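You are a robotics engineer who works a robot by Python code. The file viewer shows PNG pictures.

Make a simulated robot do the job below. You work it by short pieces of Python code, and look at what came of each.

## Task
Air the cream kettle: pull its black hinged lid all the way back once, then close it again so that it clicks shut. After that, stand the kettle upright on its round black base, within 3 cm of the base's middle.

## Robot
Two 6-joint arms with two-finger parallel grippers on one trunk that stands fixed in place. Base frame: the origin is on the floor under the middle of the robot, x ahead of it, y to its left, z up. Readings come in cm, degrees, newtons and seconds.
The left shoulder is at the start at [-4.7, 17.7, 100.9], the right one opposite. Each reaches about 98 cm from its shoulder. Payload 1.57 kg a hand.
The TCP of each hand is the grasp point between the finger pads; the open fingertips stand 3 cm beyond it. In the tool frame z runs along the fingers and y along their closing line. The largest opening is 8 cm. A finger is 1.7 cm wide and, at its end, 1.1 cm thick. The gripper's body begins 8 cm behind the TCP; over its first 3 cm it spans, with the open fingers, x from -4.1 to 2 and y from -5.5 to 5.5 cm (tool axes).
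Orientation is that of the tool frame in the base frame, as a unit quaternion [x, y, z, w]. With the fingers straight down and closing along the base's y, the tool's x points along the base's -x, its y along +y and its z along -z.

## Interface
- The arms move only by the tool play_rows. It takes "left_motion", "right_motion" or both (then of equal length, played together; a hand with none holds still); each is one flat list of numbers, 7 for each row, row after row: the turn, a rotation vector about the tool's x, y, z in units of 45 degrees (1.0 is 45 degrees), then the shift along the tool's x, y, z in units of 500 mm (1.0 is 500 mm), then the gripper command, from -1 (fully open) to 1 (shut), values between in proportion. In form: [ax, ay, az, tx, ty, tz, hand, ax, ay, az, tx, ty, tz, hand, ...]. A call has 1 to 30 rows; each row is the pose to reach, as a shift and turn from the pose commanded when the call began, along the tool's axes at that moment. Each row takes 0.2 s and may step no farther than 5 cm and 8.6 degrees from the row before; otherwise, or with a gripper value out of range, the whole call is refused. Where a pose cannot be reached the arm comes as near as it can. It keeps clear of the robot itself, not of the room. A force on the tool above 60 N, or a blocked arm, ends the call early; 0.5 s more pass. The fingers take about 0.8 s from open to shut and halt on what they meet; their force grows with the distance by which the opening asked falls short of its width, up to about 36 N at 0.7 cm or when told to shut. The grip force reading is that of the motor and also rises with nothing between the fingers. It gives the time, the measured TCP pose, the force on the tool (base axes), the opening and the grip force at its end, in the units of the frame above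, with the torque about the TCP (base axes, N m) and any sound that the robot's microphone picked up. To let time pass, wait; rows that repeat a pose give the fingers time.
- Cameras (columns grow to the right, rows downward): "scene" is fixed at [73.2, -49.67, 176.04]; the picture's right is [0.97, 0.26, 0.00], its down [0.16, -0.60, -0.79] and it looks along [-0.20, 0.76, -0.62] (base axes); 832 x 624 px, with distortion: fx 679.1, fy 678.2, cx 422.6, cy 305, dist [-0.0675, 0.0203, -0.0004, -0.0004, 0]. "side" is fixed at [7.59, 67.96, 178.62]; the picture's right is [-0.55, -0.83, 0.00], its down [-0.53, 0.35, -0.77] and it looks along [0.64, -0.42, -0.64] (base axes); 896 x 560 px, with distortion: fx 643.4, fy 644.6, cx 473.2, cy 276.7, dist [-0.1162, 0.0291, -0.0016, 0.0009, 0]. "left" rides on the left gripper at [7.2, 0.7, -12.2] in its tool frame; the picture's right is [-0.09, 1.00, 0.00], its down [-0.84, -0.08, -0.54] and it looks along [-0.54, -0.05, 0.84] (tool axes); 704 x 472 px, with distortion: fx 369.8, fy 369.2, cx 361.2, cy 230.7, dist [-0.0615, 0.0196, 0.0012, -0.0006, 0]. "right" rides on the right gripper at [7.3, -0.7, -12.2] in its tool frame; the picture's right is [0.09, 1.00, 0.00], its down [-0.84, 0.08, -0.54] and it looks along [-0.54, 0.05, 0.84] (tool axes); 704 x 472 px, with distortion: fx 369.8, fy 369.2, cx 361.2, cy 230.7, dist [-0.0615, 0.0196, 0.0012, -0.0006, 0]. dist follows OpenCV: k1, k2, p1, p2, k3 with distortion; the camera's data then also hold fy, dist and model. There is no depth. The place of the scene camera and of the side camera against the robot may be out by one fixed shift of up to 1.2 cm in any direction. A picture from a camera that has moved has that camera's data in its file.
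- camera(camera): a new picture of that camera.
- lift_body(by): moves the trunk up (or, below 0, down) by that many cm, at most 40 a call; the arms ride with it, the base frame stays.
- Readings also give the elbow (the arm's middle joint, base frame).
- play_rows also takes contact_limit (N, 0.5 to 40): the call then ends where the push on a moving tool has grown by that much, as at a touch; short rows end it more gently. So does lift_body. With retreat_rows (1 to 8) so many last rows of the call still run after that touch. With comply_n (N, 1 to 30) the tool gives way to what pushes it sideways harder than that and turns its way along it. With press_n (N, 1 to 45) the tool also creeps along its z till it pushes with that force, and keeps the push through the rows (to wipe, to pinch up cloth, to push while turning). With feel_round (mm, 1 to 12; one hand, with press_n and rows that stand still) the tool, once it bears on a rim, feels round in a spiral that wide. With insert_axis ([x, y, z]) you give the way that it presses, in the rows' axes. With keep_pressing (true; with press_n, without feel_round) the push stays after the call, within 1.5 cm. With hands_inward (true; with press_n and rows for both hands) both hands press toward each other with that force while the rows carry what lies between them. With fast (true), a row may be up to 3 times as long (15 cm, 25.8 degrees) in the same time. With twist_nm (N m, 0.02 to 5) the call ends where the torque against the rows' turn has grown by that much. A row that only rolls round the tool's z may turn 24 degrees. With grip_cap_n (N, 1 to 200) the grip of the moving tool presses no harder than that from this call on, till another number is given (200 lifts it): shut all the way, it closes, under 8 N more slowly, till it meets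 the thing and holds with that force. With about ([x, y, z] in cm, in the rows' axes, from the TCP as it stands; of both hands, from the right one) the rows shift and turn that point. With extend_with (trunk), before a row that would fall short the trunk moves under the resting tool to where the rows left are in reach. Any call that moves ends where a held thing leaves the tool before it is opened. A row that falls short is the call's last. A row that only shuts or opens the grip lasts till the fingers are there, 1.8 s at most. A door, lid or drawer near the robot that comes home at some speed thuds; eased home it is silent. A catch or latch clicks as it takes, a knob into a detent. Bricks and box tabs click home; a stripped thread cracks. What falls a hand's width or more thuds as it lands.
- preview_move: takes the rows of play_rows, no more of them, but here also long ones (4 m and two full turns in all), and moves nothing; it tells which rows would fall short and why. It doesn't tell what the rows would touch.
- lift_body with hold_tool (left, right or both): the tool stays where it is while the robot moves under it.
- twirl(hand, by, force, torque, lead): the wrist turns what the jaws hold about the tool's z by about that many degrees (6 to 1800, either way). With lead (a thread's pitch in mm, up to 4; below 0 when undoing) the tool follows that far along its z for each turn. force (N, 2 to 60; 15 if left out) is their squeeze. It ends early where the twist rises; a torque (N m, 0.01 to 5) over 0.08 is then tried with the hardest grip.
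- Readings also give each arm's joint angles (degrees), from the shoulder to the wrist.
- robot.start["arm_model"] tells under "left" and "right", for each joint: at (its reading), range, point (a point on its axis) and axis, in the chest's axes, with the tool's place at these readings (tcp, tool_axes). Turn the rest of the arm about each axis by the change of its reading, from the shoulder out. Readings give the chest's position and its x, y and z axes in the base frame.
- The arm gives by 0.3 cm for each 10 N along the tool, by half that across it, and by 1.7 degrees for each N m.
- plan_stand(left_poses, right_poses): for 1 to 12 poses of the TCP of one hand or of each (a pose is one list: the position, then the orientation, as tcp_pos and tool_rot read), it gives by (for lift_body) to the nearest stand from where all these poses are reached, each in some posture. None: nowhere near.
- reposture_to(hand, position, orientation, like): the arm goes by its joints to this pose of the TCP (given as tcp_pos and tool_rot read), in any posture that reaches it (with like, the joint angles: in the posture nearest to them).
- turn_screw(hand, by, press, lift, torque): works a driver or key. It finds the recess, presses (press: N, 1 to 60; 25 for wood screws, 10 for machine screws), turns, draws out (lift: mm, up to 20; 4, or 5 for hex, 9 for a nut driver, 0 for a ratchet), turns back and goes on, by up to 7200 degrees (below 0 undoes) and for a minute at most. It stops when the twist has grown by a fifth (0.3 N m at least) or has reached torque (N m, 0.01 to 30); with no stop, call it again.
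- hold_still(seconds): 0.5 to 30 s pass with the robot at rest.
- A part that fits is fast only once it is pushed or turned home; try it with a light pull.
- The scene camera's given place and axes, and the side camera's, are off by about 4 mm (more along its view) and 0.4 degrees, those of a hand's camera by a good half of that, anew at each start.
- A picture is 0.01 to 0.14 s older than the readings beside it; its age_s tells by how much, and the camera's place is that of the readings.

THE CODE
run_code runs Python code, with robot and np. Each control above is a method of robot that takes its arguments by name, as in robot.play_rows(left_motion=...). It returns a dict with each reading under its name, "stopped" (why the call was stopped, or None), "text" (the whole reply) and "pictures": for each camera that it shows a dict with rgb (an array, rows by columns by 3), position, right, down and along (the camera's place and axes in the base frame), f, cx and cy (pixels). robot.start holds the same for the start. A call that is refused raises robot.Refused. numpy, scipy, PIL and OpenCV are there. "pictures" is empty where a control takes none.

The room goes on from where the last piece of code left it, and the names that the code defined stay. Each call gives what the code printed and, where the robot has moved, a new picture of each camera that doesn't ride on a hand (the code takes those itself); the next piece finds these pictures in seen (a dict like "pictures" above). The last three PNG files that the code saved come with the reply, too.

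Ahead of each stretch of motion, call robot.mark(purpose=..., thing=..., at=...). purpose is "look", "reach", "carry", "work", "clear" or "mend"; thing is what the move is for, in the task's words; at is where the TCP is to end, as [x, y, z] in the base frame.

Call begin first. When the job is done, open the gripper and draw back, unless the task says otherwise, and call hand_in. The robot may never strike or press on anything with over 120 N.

Request:
begin()

```text
The code runs in /workdir/runs/start0.
t: 0.0
left_tcp_pos: [29.05, 29.42, 134.91]
left_tool_rot: [0.0, 1.0, 0.0, 0.0]
left_ft_force: [0.5, 0.3, 0.4]
left_ft_torque: [0.02, 0.04, 0.01]
left_finger_gap: 8.0
left_grip_force: 0.0
left_joint angles: [24.2, 0.2, 0.0, 36.3, 3.0, 83.4, -24.3]
left_elbow: [-0.33, 17.6, 134.85]
right_tcp_pos: [28.41, -4.05, 136.52]
right_tool_rot: [0.0, 1.0, 0.0, 0.0]
right_ft_force: [0.5, -0.7, -0.1]
right_ft_torque: [0.01, -0.02, -0.01]
right_finger_gap: 7.99
right_grip_force: 0.1
right_joint angles: [-28.2, 4.0, 0.0, 31.5, -3.4, 83.6, 28.3]
right_elbow: [1.7, -16.45, 134.68]
trunk travel left (down, up): [-29.0, 3.7]
chest position: [-7.64, -0.06, 101.25]
chest axes: [[0.992, 0.0004, -0.1263], [-0.0004, 1.0, 0.0], [0.1263, 0.0001, 0.992]]
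at 0 s; pictures: scene, side
```

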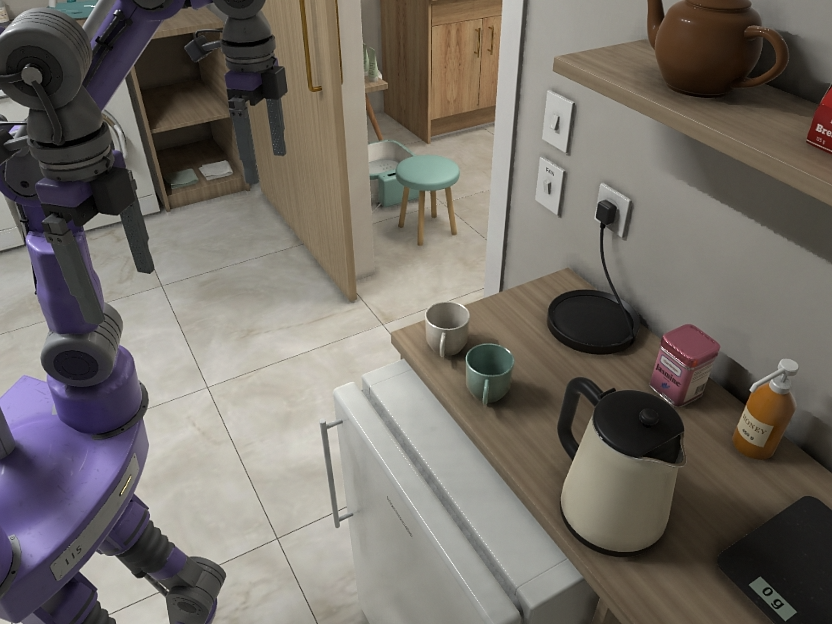

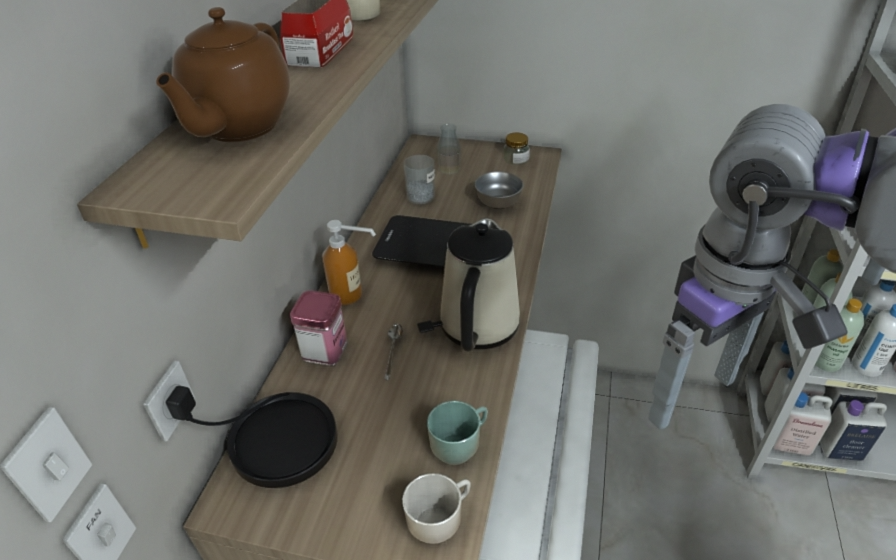

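```python
import cv2, json
from PIL import Image
from scipy.spatial.transform import Rotation as R
print(robot.start.keys())
P=robot.start['pictures']
for k,p in P.items():
    print(k,{a:b for a,b in p.items() if a!='rgb'})
print(robot.start['arm_model'])
def crop(p,x0,y0,x1,y1,s,name):
    im=Image.fromarray(np.array(p['rgb']).astype(np.uint8)).crop((x0,y0,x1,y1)).resize(((x1-x0)*s,(y1-y0)*s),Image.BICUBIC)
    im.save(name)
crop(P['scene'],530,350,730,570,5,'a.png')
crop(P['side'],400,200,550,370,6,'b.png')
```

```text
dict_keys(['stopped', 'text', 't', 'left_tcp_pos', 'left_tool_rot', 'left_ft_force', 'left_ft_torque', 'left_finger_gap', 'left_grip_force', 'left_joint angles', 'left_elbow', 'right_tcp_pos', 'right_tool_rot', 'right_ft_force', 'right_ft_torque', 'right_finger_gap', 'right_grip_force', 'right_joint angles', 'right_elbow', 'trunk travel left (down, up)', 'chest position', 'chest axes', 'pictures', 'arm_model'])
scene {'position': array([ 73.2 , -49.67, 176.04]), 'right': array([0.9657, 0.2598, 0.    ]), 'down': array([ 0.1607, -0.5976, -0.7855]), 'along': array([-0.2041,  0.7586, -0.6188]), 'f': 679.1, 'cx': 422.6, 'cy': 305.0, 'fy': 678.2, 'dist': array([-0.0675,  0.0203, -0.0004, -0.0004,  0.    ]), 'model': 'radial', 'age_s': 0.065}
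right {'position': array([ 21.07,  -4.7 , 148.61]), 'right': array([-9.320e-02,  9.957e-01, -4.000e-04]), 'down': array([0.837 , 0.0786, 0.5416]), 'along': array([ 0.5392,  0.0501, -0.8406]), 'f': 369.8, 'cx': 361.2, 'cy': 230.7, 'fy': 369.2, 'dist': array([-0.0615,  0.0196,  0.0012, -0.0006,  0.    ]), 'model': 'radial', 'age_s': 0.016}
left {'position': array([ 21.77,  30.15, 147.16]), 'right': array([9.340e-02, 9.956e-01, 9.000e-04]), 'down': array([ 0.8355, -0.0788,  0.5439]), 'along': array([ 0.5415, -0.0501, -0.8392]), 'f': 369.8, 'cx': 361.2, 'cy': 230.7, 'fy': 369.2, 'dist': array([-0.0615,  0.0196,  0.0012, -0.0006,  0.    ]), 'model': 'radial', 'age_s': 0.042}
side {'position': array([  7.59,  67.96, 178.62]), 'right': array([-0.551 , -0.8345,  0.    ]), 'down': array([-0.5325,  0.3515, -0.77  ]), 'along': array([ 0.6426, -0.4242, -0.6381]), 'f': 643.4, 'cx': 473.2, 'cy': 276.7, 'fy': 644.6, 'dist': array([-0.1162,  0.0291, -0.0016,  0.0009,  0.    ]), 'model': 'radial', 'age_s': 0.074}
{'left': {'at': [24.17, 0.21, 0.0, 36.29, 2.97, 83.38, -24.31], 'range': [[-129.0, 129.0], [-52.0, 84.0], [0.0, 0.0], [28.0, 167.0], [-164.0, 164.0], [-115.0, 115.0], [-172.0, 172.0]], 'point': [[3.0, 17.66, -16.19], [3.0, 17.66, 0.0], [3.04, 17.67, 10.3], [3.12, 17.71, 34.32], [20.22, 25.38, 59.85], [29.35, 29.48, 59.85], [30.17, 29.48, 53.41]], 'axis': [[0.0, 0.0, 1.0], [0.0, 0.0, 0.0], [0.0, 0.0, 0.0], [0.0, 0.0, 0.0], [-0.9124, -0.4094, 0.0], [-0.4089, 0.9111, -0.0519], [-0.1262, -0.0002, 0.992]], 'slides': [False, False, False, False, False, False, False], 'tcp': [32.12, 29.48, 38.03], 'tool_axes': [[-0.992, -0.0005, -0.1262], [-0.0005, 1.0, 0.0001], [0.1262, 0.0002, -0.992]]}, 'right': {'at': [-28.16, 3.96, 0.0, 31.45, -3.45, 83.59, 28.33], 'range': [[-129.0, 129.0], [-52.0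, 84.0], [0.0, 0.0], [28.0, 167.0], [-164.0, 164.0], [-115.0, 115.0], [-172.0, 172.0]], 'point': [[3.0, -17.66, -16.19], [3.0, -17.66, 0.0], [3.63, -17.32, 10.27], [5.09, -16.54, 34.24], [19.66, -8.74, 61.26], [28.48, -4.02, 61.26], [29.3, -4.02, 54.82]], 'axis': [[0.0, 0.0, -1.0], [0.0, 0.0, 0.0], [0.0, 0.0, 0.0], [0.0, 0.0, 0.0], [0.8816, 0.472, 0.0], [-0.4711, 0.88, -0.0602], [0.1266, -0.0001, -0.992]], 'slides': [False, False, False, False, False, False, False], 'tcp': [31.26, -4.02, 39.44], 'tool_axes': [[-0.992, -0.0005, -0.1266], [-0.0004, 1.0, -0.0001], [0.1266, -0.0001, -0.992]]}}
at 0 s; pictures: a.png, b.png
```

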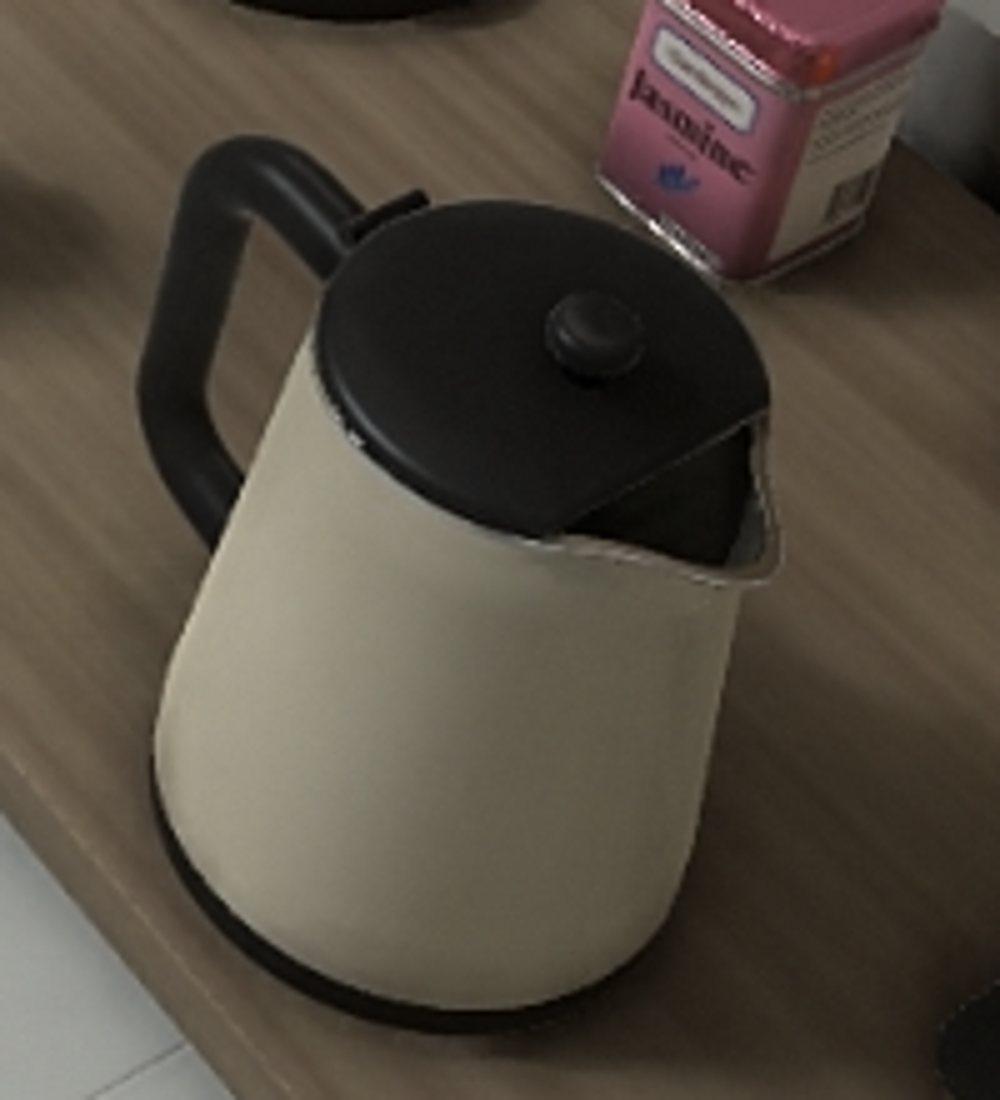

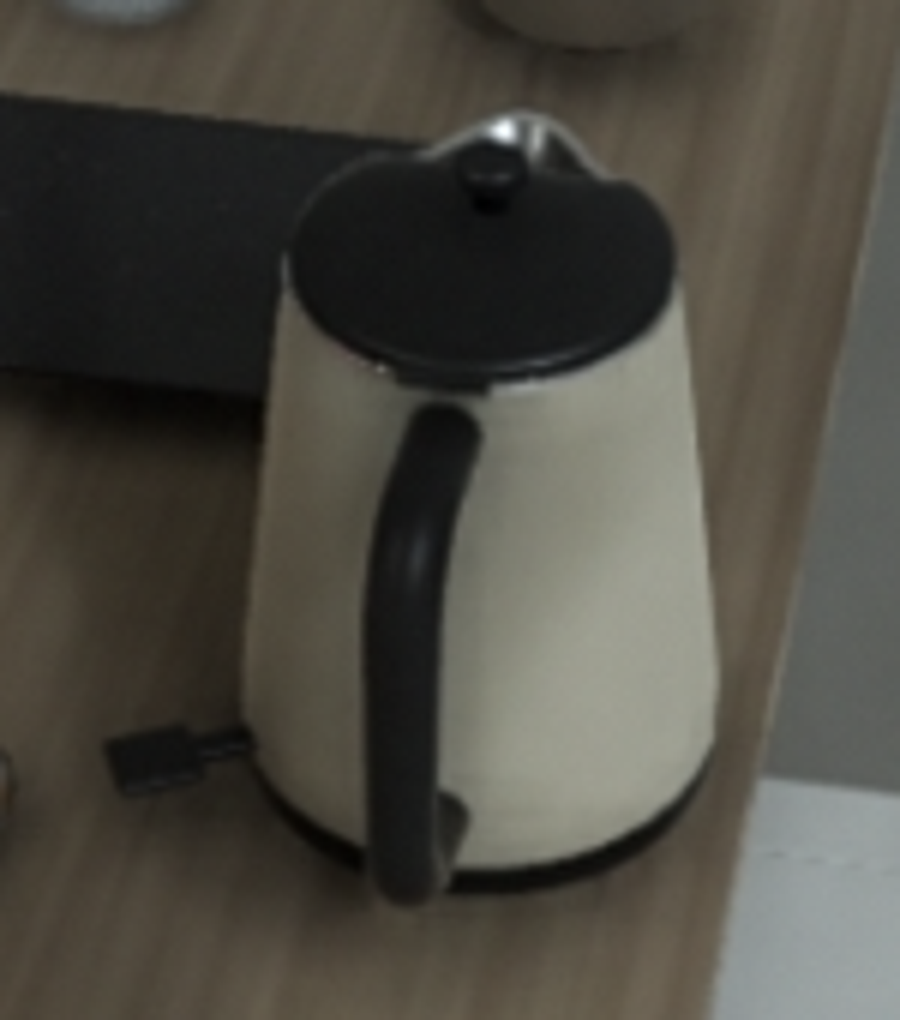

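```python
def K(p): return np.array([[p['f'],0,p['cx']],[0,p.get('fy',p['f']),p['cy']],[0,0,1.]])
def Rm(p): return np.array([p['right'],p['down'],p['along']],float)
def ray(p,uv):
    n=cv2.undistortPoints(np.array([[uv]],float),K(p),np.array(p['dist'],float))[0,0]
    d=Rm(p).T@np.array([n[0],n[1],1.]); return np.array(p['position'],float),d/np.linalg.norm(d)
def proj(p,X):
    X=np.atleast_2d(np.array(X,float)); c=(X-p['position'])@Rm(p).T
    return cv2.projectPoints(c,np.zeros(3),np.zeros(3),K(p),np.array(p['dist'],float))[0][:,0]
def tri(*obs):
    A=np.zeros((3,3));b=np.zeros(3);rs=[]
    for p,uv in obs:
        o,d=ray(p,uv);M=np.eye(3)-np.outer(d,d);A+=M;b+=M@o;rs.append((o,M))
    X=np.linalg.solve(A,b); return X.round(2),[round(float(np.linalg.norm(M@(X-o))),2) for o,M in rs]
def onz(p,uv,z):
    o,d=ray(p,uv);return (o+d*(z-o[2])/d[2]).round(2)
sc,sd=P['scene'],P['side']
A=lambda x,y:(530+x/5-.4,350+y/5-.4)
B=lambda x,y:(400+x/6-.42,200+y/6-.42)
print('knob top',tri((sc,A(596,328)),(sd,B(492,163))))
print('hinge',tri((sc,A(390,212)),(sd,B(443,385))))
print('spout',tri((sc,A(768,578)),(sd,B(522,113))))
print('base ctr',tri((sc,(591,319)),(sd,(282,436))))
print('counter corner',tri((sc,(570,267)),(sd,(184,526))))
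print('shelf corner',tri((sc,(554,57)),(sd,(240,225))))
Image.fromarray(P['left']['rgb']).resize((1408,944),Image.BICUBIC).save('l.png')
Image.fromarray(P['right']['rgb']).resize((1408,944),Image.BICUBIC).save('r.png')
```

```text
knob top (array([ 85.81,  14.55, 111.8 ]), [0.03, 0.03])
hinge (array([ 80.59,  19.91, 109.28]), [0.2, 0.2])
spout (array([ 90.74,   9.96, 108.96]), [0.07, 0.07])
base ctr (array([78.63, 59.19, 90.89]), [0.13, 0.13])
counter corner (array([72.59, 78.46, 89.07]), [0.27, 0.27])
shelf corner (array([ 65.3 ,  58.59, 141.42]), [0.13, 0.13])
at 0 s; pictures: l.png, r.png
```

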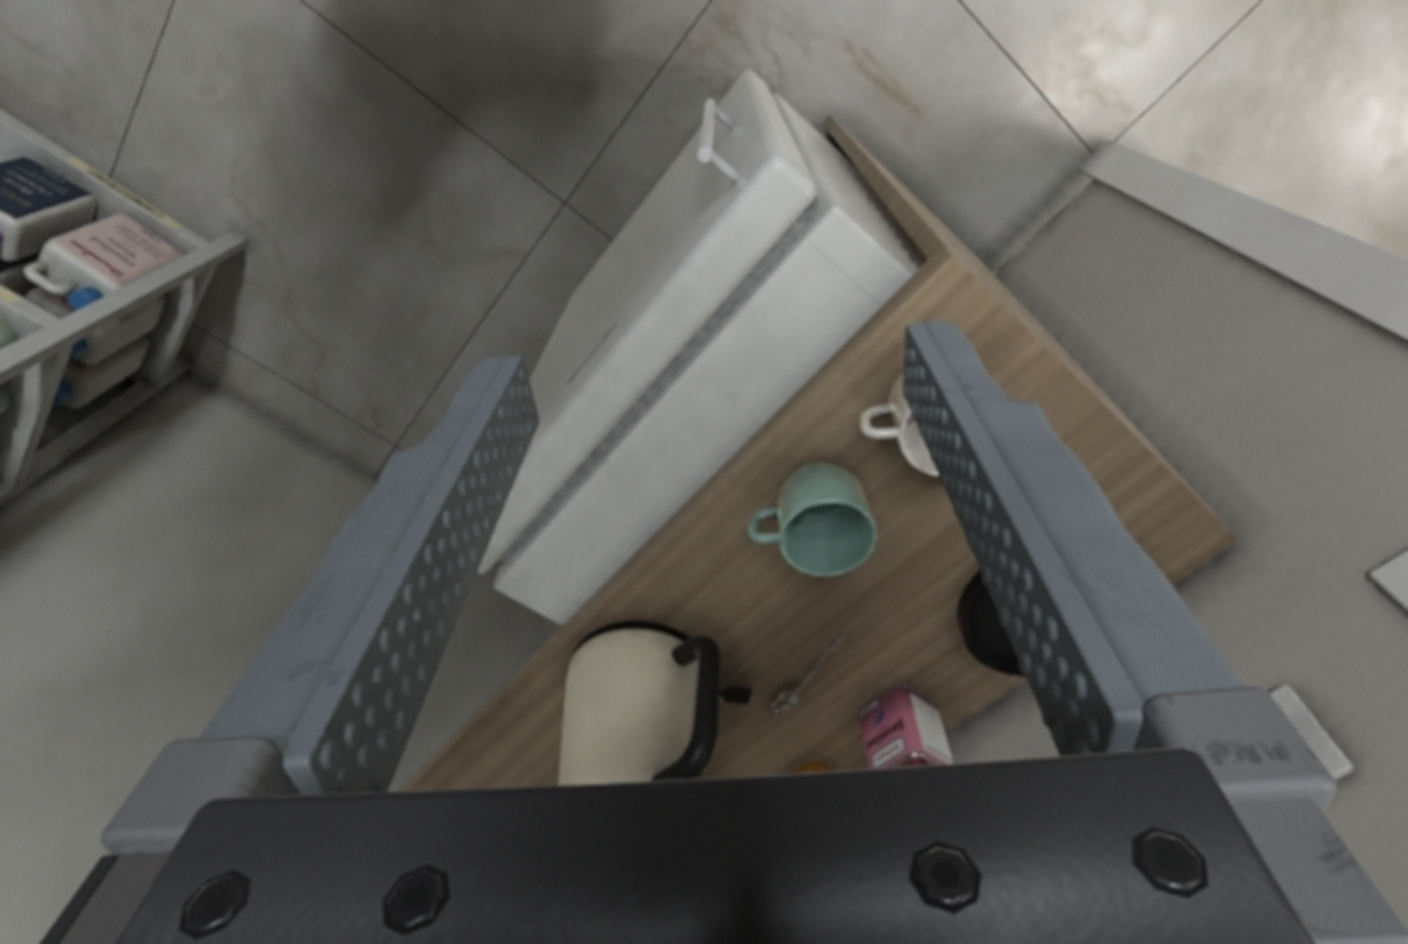

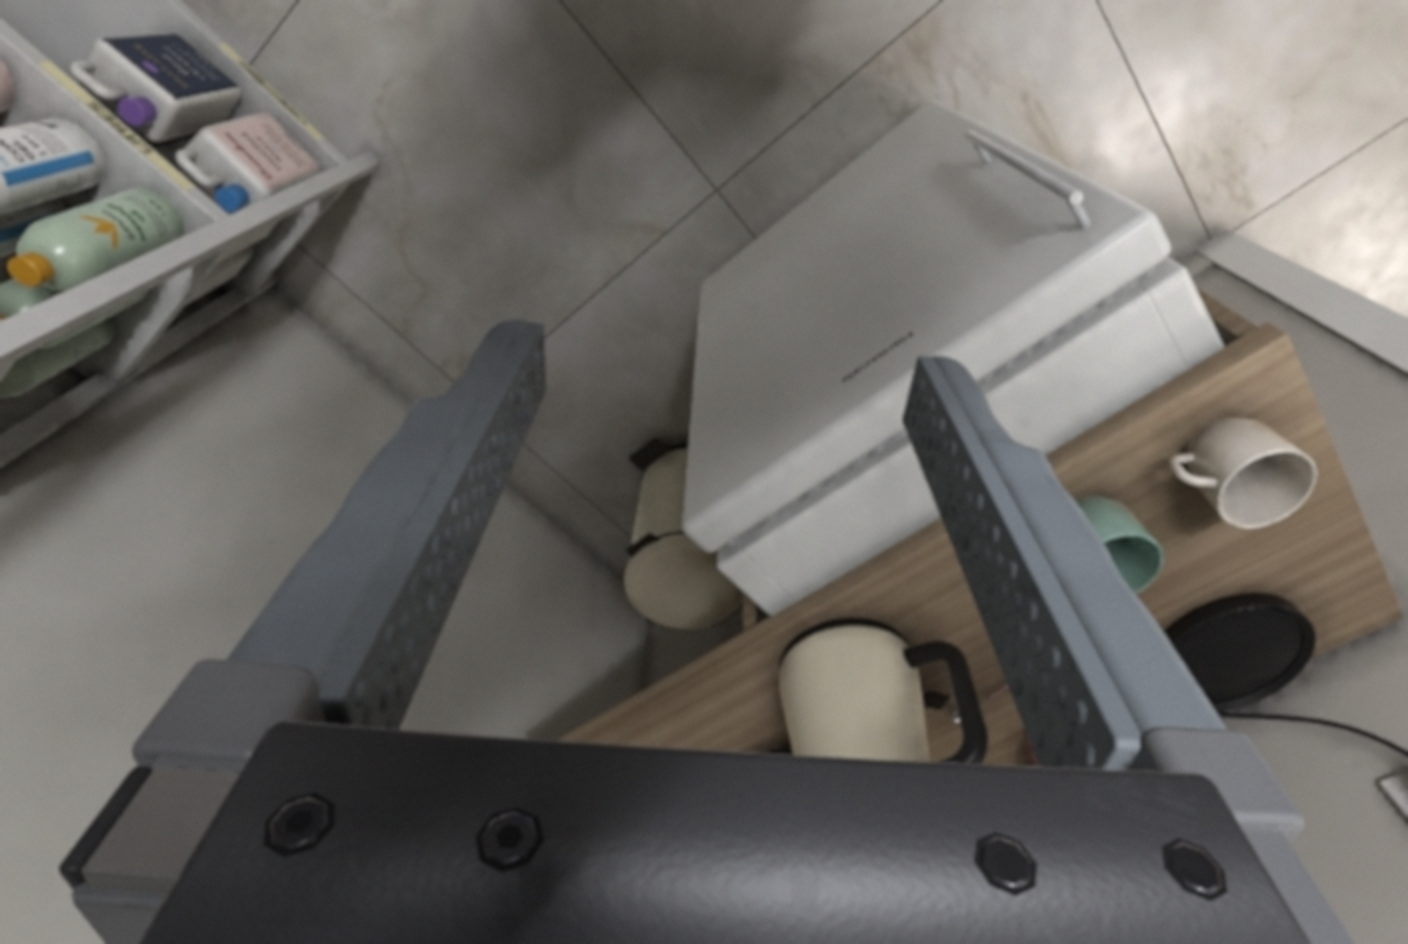

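```python
def crop(p,x0,y0,x1,y1,s,name,gamma=1.0,pts=None):
    a=np.array(p['rgb']).astype(np.float32)/255
    a=(a**gamma*255).astype(np.uint8)
    im=np.array(Image.fromarray(a).crop((x0,y0,x1,y1)).resize(((x1-x0)*s,(y1-y0)*s),Image.BICUBIC))
    if pts is not None:
        for u,v in proj(p,pts):
            cv2.circle(im,(int(round((u-x0+.5)*s)),int(round((v-y0+.5)*s))),2,(255,0,0),-1)
    Image.fromarray(im).save(name)
crop(P['right'],370,280,704,400,5,'a.png',.6)
crop(P['left'],260,290,420,400,8,'b.png',.6)
crop(sc,535,275,655,365,9,'c.png',.5)
```

```text
at 0 s; pictures: a.png, b.png, c.png
```

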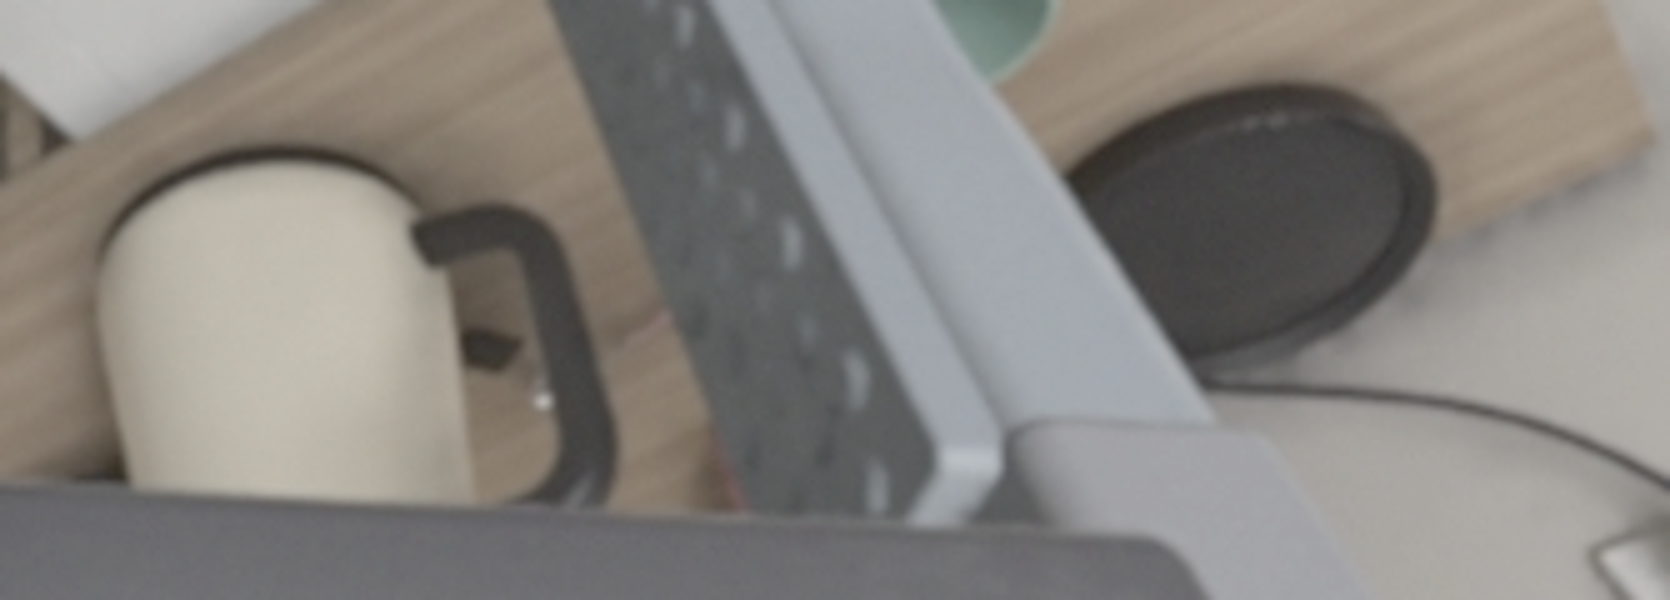

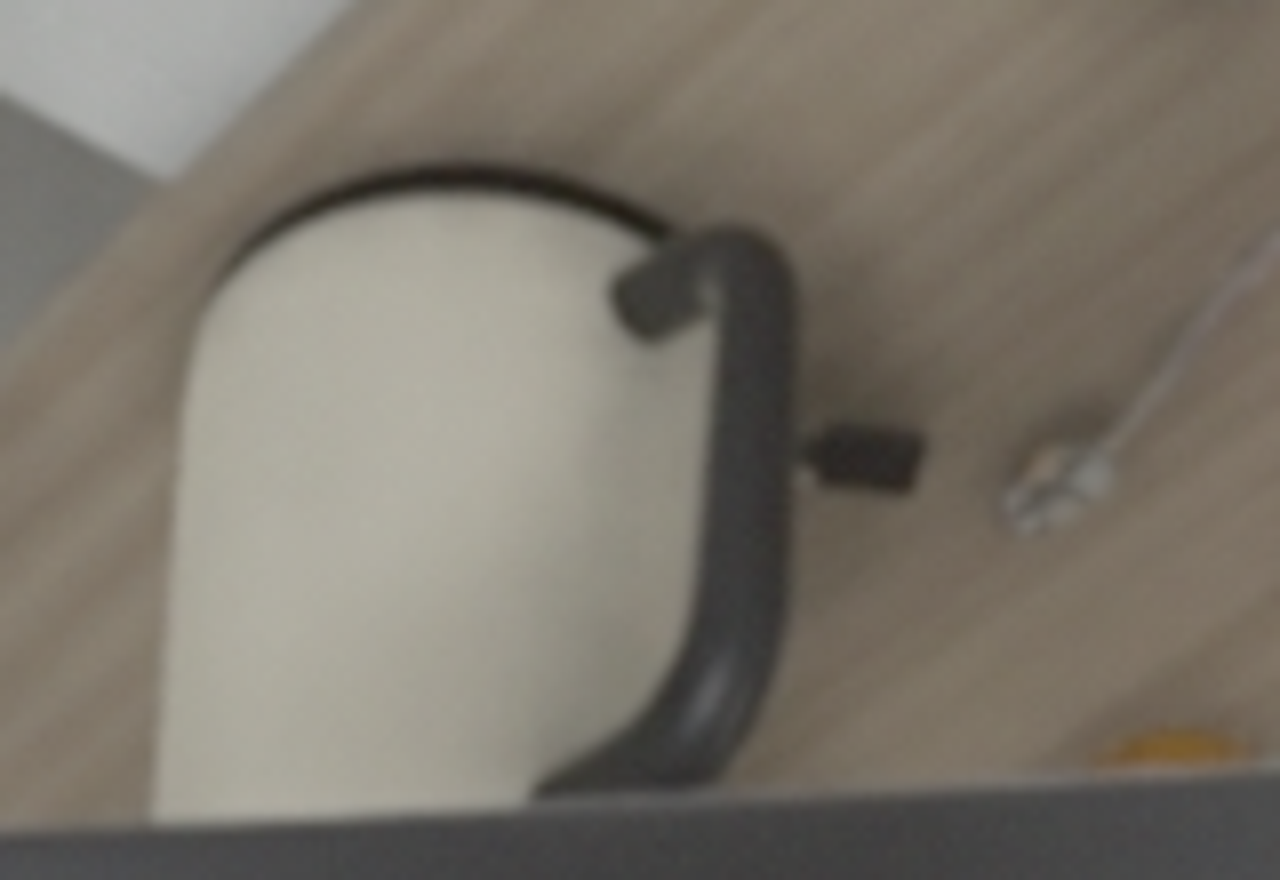

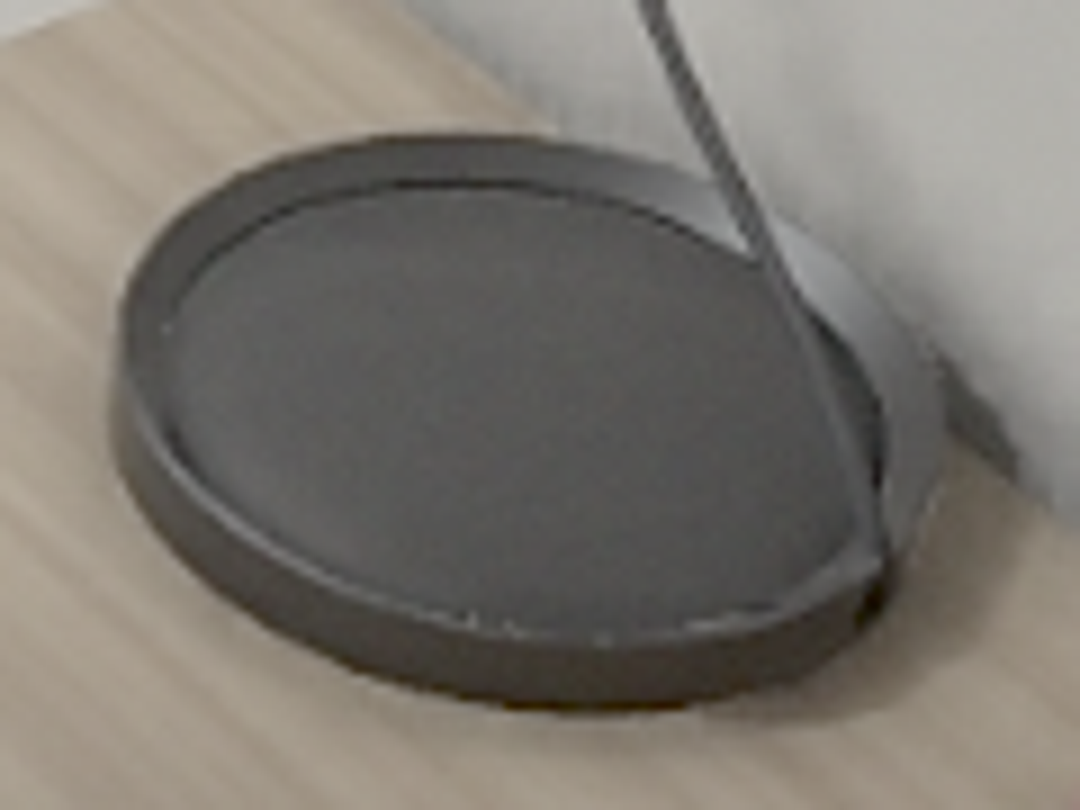

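```python
crop(sd,150,360,350,500,6,'a.png',.5)
crop(sc,535,180,665,365,5,'b.png',.5)
crop(sc,580,375,700,480,9,'c.png',.45)
```

```text
at 0 s; pictures: a.png, b.png, c.png
```

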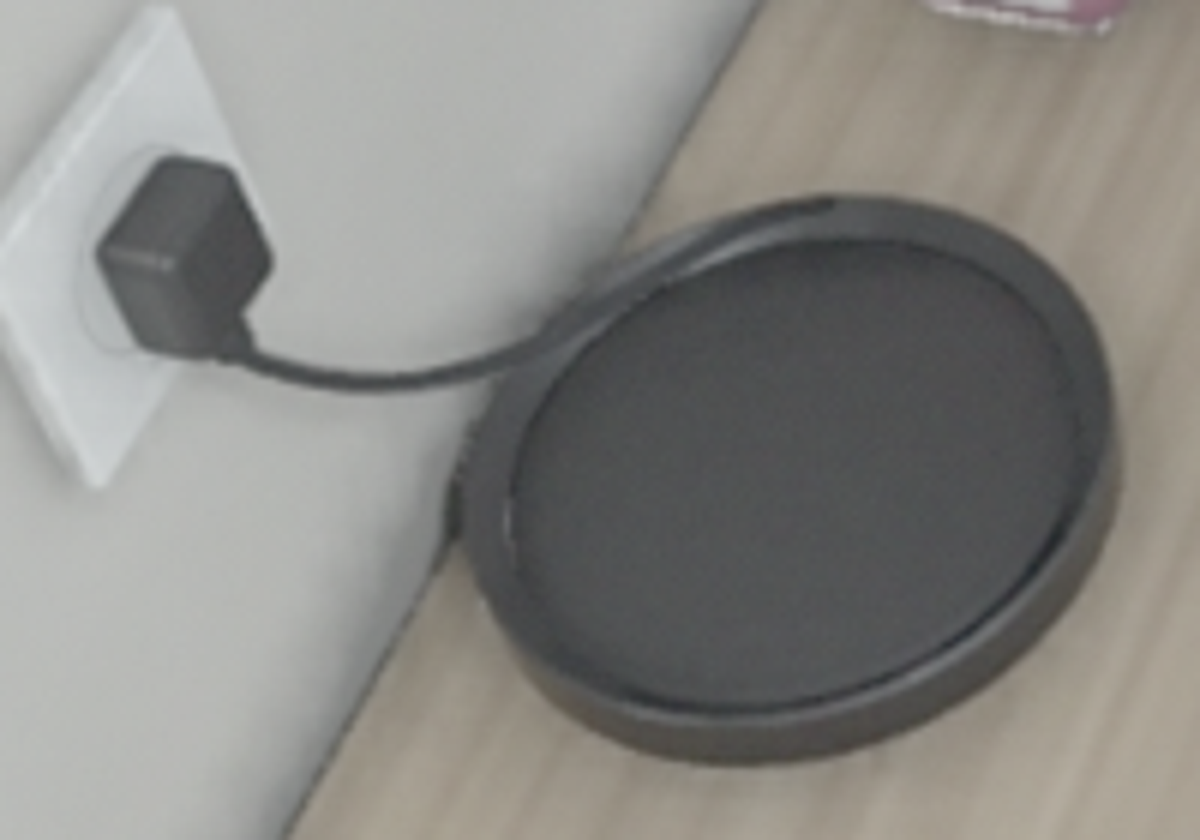

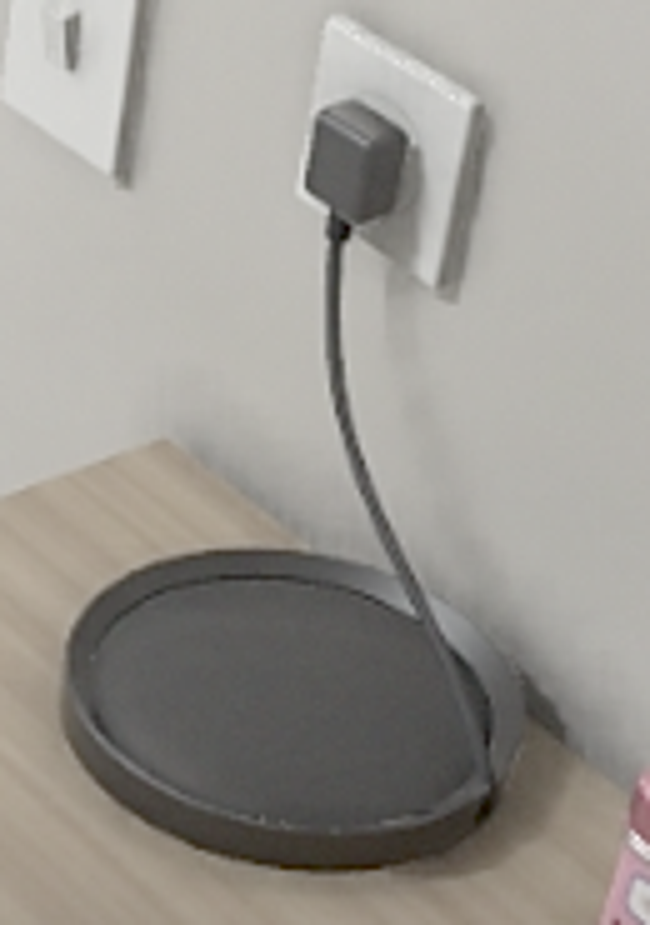

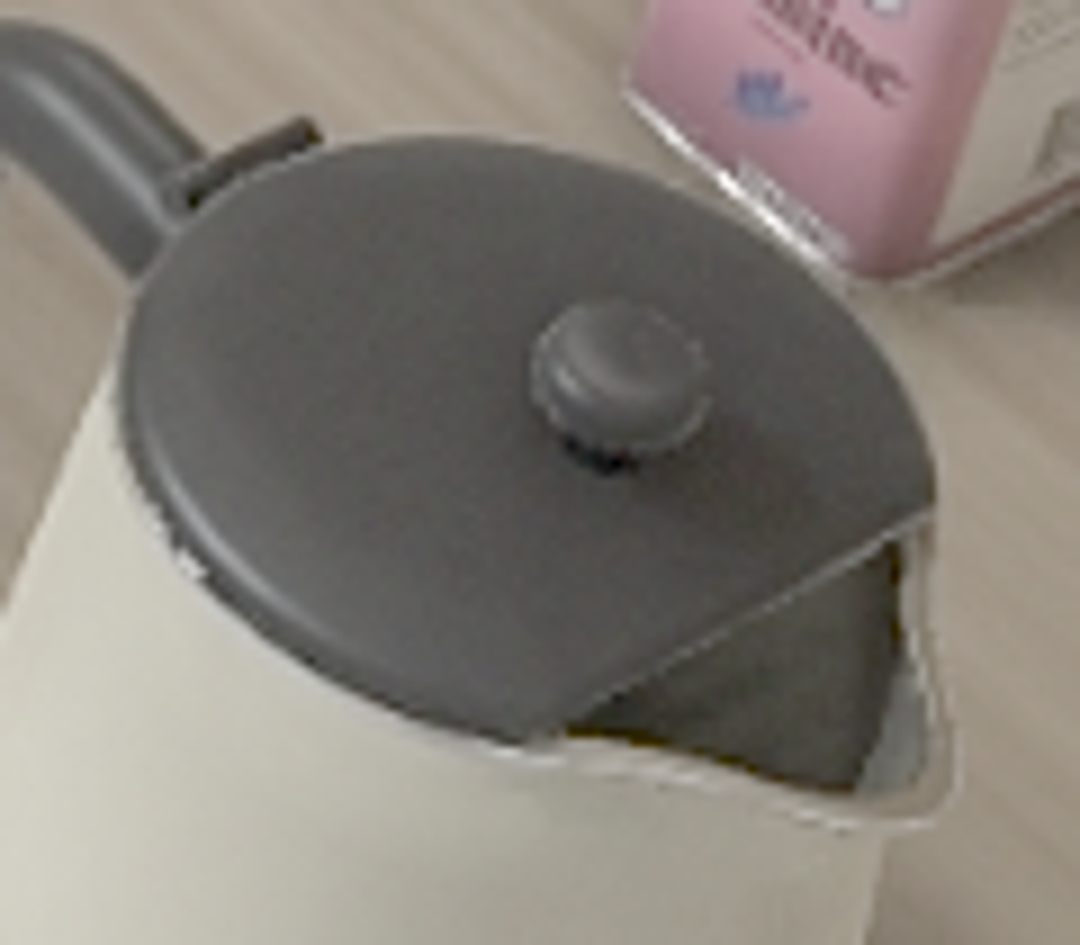

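```python
from scipy.optimize import least_squares
def cv(x0,y0,s,pts): return [(x0+x/s-.5,y0+y/s-.5) for x,y in pts]
def circ(c,r,n=360):
    t=np.linspace(0,2*np.pi,n,endpoint=False);return np.c_[c[0]+r*np.cos(t),c[1]+r*np.sin(t),np.full(n,c[2])]
def fitcirc(obs,x0):
    def f(x):
        res=[]
        for p,pts in obs:
            for uv in pts:
                o,d=ray(p,uv);X=o+d*(x[2]-o[2])/d[2];res.append(np.hypot(X[0]-x[0],X[1]-x[1])-x[3])
        return res
    s=least_squares(f,x0);return s.x.round(2),np.std(s.fun).round(3)
inn=[(sc,cv(535,275,9,[(180,300),(260,222),(400,184),(500,185),(620,205),(740,257),(850,355),(882,440)])),
     (sd,cv(150,360,6,[(512,480),(560,375),(650,292),(760,250),(870,240),(980,270),(1060,350),(1083,450),(1040,565),(950,648),(850,695),(730,714),(630,697),(540,620)]))]
print('base inner',fitcirc(inn,[78,59,91,8]))
out=[(sc,cv(535,275,9,[(120,340),(150,255),(240,175),(350,140),(450,130),(550,138),(650,160),(945,400),(200,495),(300,570),(470,630),(600,642),(720,628)])),
     (sd,cv(150,360,6,[(860,195),(960,210),(1060,275),(1110,380),(1100,500),(1020,620),(900,695),(740,728),(620,710),(520,655),(465,520)]))]
print('base outer',fitcirc(out,[78,59,91,8]))
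lid=[(sc,cv(580,375,9,[(120,380),(140,285),(200,205),(330,145),(450,133),(600,160),(750,225),(860,315),(925,430),(150,495),(250,620),(400,710),(510,742)])),
     (sd,cv(400,200,6,[(290,255),(310,200),(370,160),(660,205),(677,255),(655,315),(590,365),(520,382),(360,355),(310,310)]))]
print('lid',fitcirc(lid,[85,15,109,6]))
bot=[(sc,cv(530,350,5,[(152,790),(175,870),(250,960),(340,1012),(450,1033),(550,1020),(620,980)])),
     (sd,cv(400,200,6,[(255,790),(300,840),(360,875),(480,893),(570,880),(650,840),(700,785)]))]
print('bottom',fitcirc(bot,[85,15,89,8]))
bot2=[(P['left'],cv(260,290,8,[(230,265),(300,200),(380,170),(460,161),(550,172),(640,210)])),
      (P['right'],cv(370,280,5,[(105,235),(150,187),(210,155),(280,145),(340,157),(400,195)]))]
print('bottom hands',fitcirc(bot2,[85,15,89,8]))
print('bottom all',fitcirc(bot+bot2,[85,15,89,8]))
for p,pts in bot2:
    print([np.round(np.hypot(*(onz(p,uv,89)[:2]-np.array([84.8,15.6]))),2) for uv in pts])
# landmarks
print('corner back', tri((sc,(570,267)),(sd,(184,526))), onz(P['left'],(1236/2,541/2),89), onz(P['right'],(1402/2,615/2),89))
print('corner front', onz(sc,(391,332),89), onz(P['left'],(955/2,255/2),89), onz(P['right'],(1287/2,333/2),89))
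print('wall pts',onz(sd,(410,135),89),onz(sd,(277,360),89),'front',onz(sd,(562,149),89),onz(sd,(480,559),89))
print('shelf',onz(sd,(240,225),141.4),onz(sd,(78,206),141.4),onz(sd,(430,2),141.4),onz(sc,(831,192),141.4))
print('tin',tri((sc,(690,340)),(sd,(316,308))))
print('honey',tri((sc,(789,364)),(sd,(334,223))))
print('green',tri((sc,(489,358)),(sd,(454,421))))
print('white',tri((sc,(447,315)),(sd,(432,498))))
print('plug',tri((sc,(603,212)),(sd,(186,405))))
print('cord low',tri((sc,(632,338)),(sd,(288,393.5))))
print('switch',tri((sd,B(150,757)),(P['left'],(260+868/8-.5,290+458/8-.5)),(P['right'],(370+490/5-.5,280+348/5-.5))))
```

```text
base inner (array([78.77, 59.27, 90.7 ,  8.03]), np.float64(0.079))
base outer (array([78.79, 59.28, 91.51,  8.99]), np.float64(0.13))
lid (array([ 84.92,  15.48, 109.28,   5.97]), np.float64(0.106))
bottom (array([84.98, 15.54, 89.86,  7.83]), np.float64(0.059))
bottom hands (array([84.2 , 14.89, 90.84,  7.26]), np.float64(0.094))
bottom all (array([85.14, 15.44, 90.49,  8.04]), np.float64(0.335))
[np.float64(7.94), np.float64(7.04), np.float64(6.39), np.float64(5.96), np.float64(5.64), np.float64(5.55)]
[np.float64(7.53), np.float64(6.71), np.float64(6.45), np.float64(6.29), np.float64(6.21), np.float64(6.62)]
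corner back (array([72.59, 78.46, 89.07]), [0.27, 0.27]) [74.08 78.88 89.  ] [72.97 79.48 89.  ]
corner front [40.71 47.09 89.  ] [41.38 47.08 89.  ] [41.03 47.53 89.  ]
wall pts [163.67 -12.38  89.  ] [97.7  53.41 89.  ] front [131.87 -44.82  89.  ] [43.82 42.88 89.  ]
shelf [ 65.09  58.57 141.4 ] [ 79.16  72.89 141.4 ] [119.43   4.23 141.4 ] [ 99.21  23.28 141.4 ]
tin (array([ 94.52,  44.81, 100.79]), [0.23, 0.23])
honey (array([107.09,  34.42, 107.85]), [0.05, 0.05])
green (array([61.87, 35.85, 97.06]), [0.1, 0.1])
white (array([52.14, 45.68, 96.8 ]), [0.09, 0.09])
plug (array([ 77.3 ,  70.84, 108.31]), [0.19, 0.19])
cord low (array([86.63, 54.97, 91.18]), [0.06, 0.06])
switch (array([87.65, 26.07, 92.24]), [0.42, 0.65, 0.25])
at 0 s; pictures: none, as the robot has not moved
```

```python
def fingerpts(pos,q,gap):
    Rr=R.from_quat(q).as_matrix();pts=[]
    for sy in(-1,1):
        for x in(-.85,.85):
            for y in (gap/2,gap/2+1.1):
                pts.append(np.array(pos)+Rr@np.array([x,sy*y,3.]))
    return np.array(pts)
S=robot.start
fl=fingerpts(S['left_tcp_pos'],S['left_tool_rot'],8);fr=fingerpts(S['right_tcp_pos'],S['right_tool_rot'],8)
crop(sc,220,110,310,200,10,'a.png',.7,fl)
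crop(sd,640,340,760,440,9,'b.png',.7,fl)
crop(sc,60,230,170,340,9,'c.png',.7,fr)
```

```text
at 0 s; pictures: a.png, b.png, c.png
```

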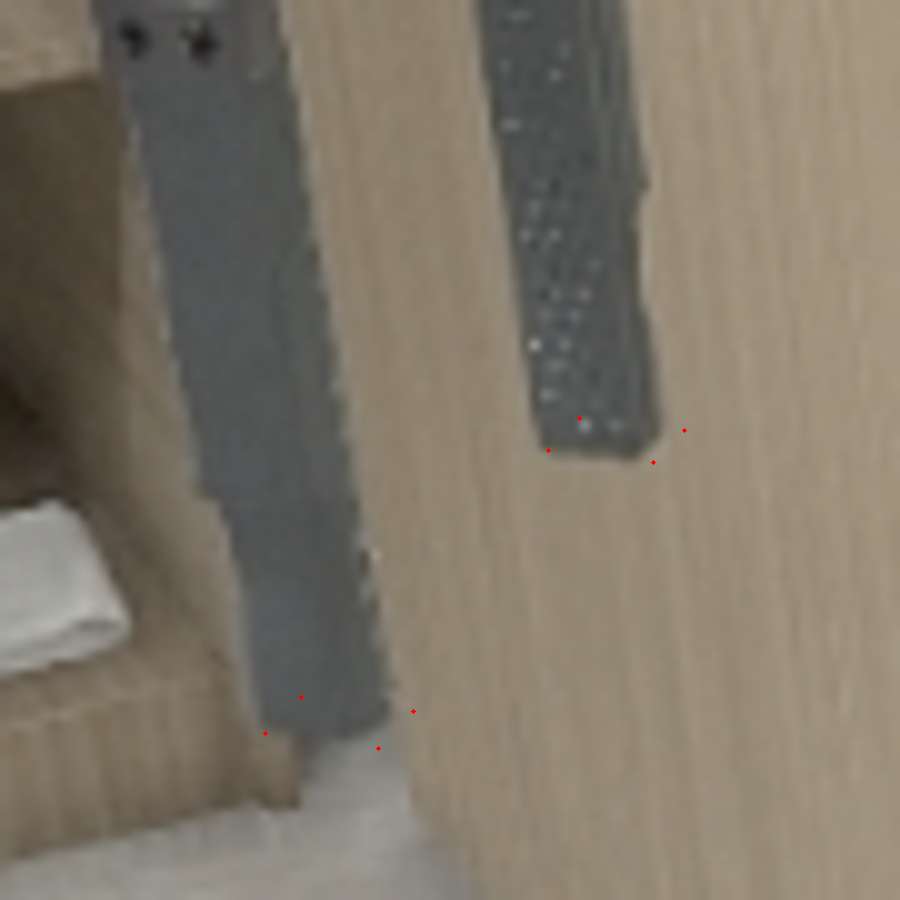

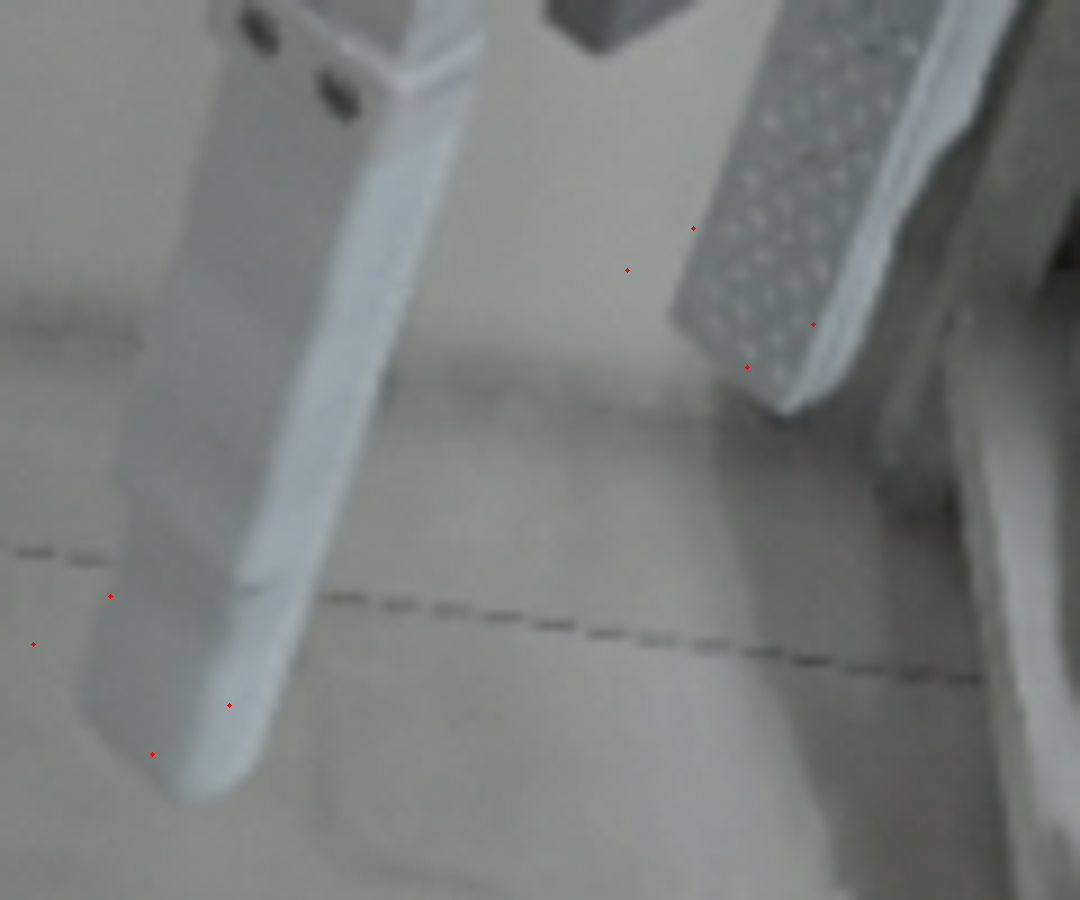

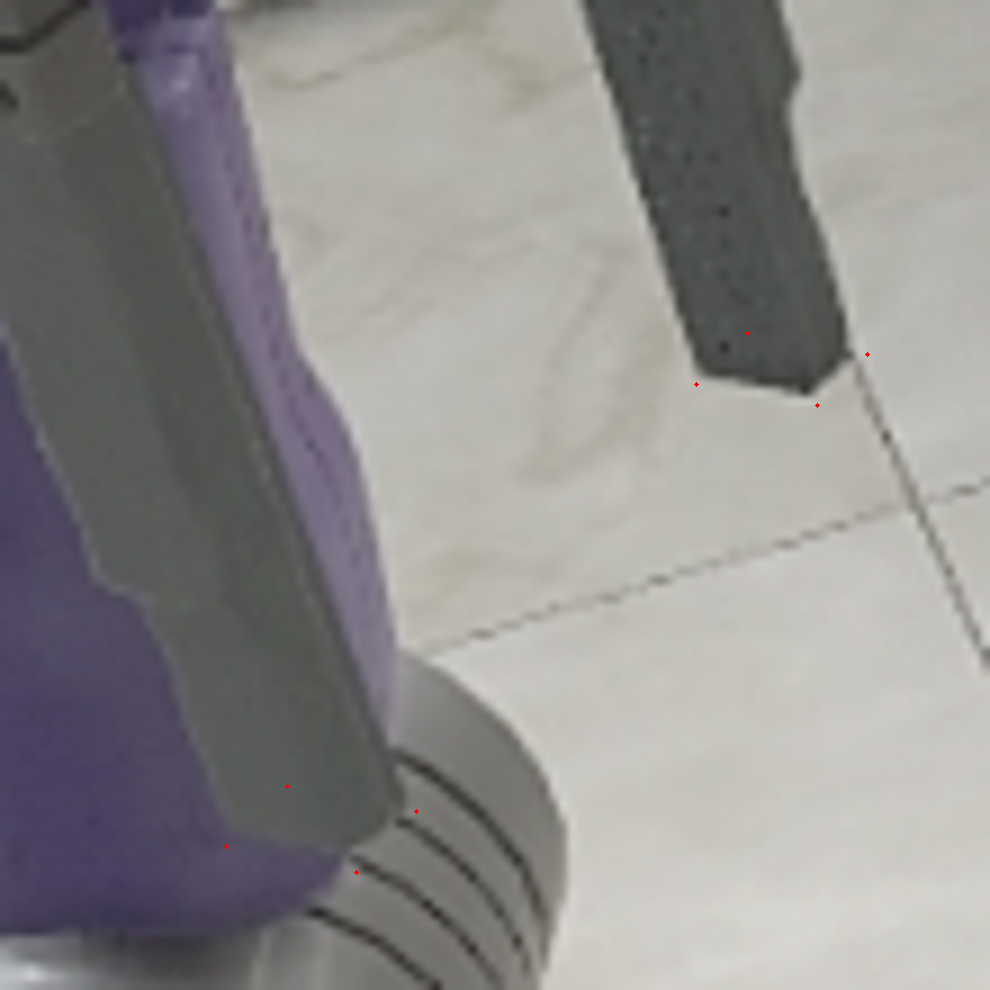

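```python
def unit(v): v=np.array(v,float);return v/np.linalg.norm(v)
def frame(z,xhint):
    z=unit(z);x=np.array(xhint,float);x=unit(x-z*(x@z));y=np.cross(z,x);return R.from_matrix(np.c_[x,y,z])
up=np.array([0,0,1.])
h=unit([-0.707,0.707,0])   # toward handle
ax=unit([0.707,0.707,0])   # hinge axis, toward the wall
hinge=np.array([80.6,19.9,109.3]);knob=np.array([85.8,14.55,111.3])
def lidrot(a): return R.from_rotvec(np.radians(a)*np.cross(-h,up))
print(hinge+lidrot(90).apply(knob-hinge))
def pose(p,r): return [float(v) for v in list(p)+list(r.as_quat())]
for tilt in (0,20,45,70):
    z=ax*np.cos(np.radians(tilt))-up*np.sin(np.radians(tilt))
    r0=frame(z,up);p0=knob-2*z
    ps=[pose(hinge+lidrot(a).apply(p0-hinge),lidrot(a)*r0) for a in (0,30,60,90,110)]
    for hand in('left','right'):
        try:
            o=robot.plan_stand(**{hand+'_poses':ps});print(tilt,hand,o['text'])
        except Exception as e: print(tilt,hand,e)
```

```text
[ 79.11078644  21.23921356 116.75997654]
0 left by: None
0 right by: None
20 left by: None
20 right by: None
45 left by: None
45 right by: None
70 left by: None
70 right by: None
at 0 s; pictures: scene, side
```

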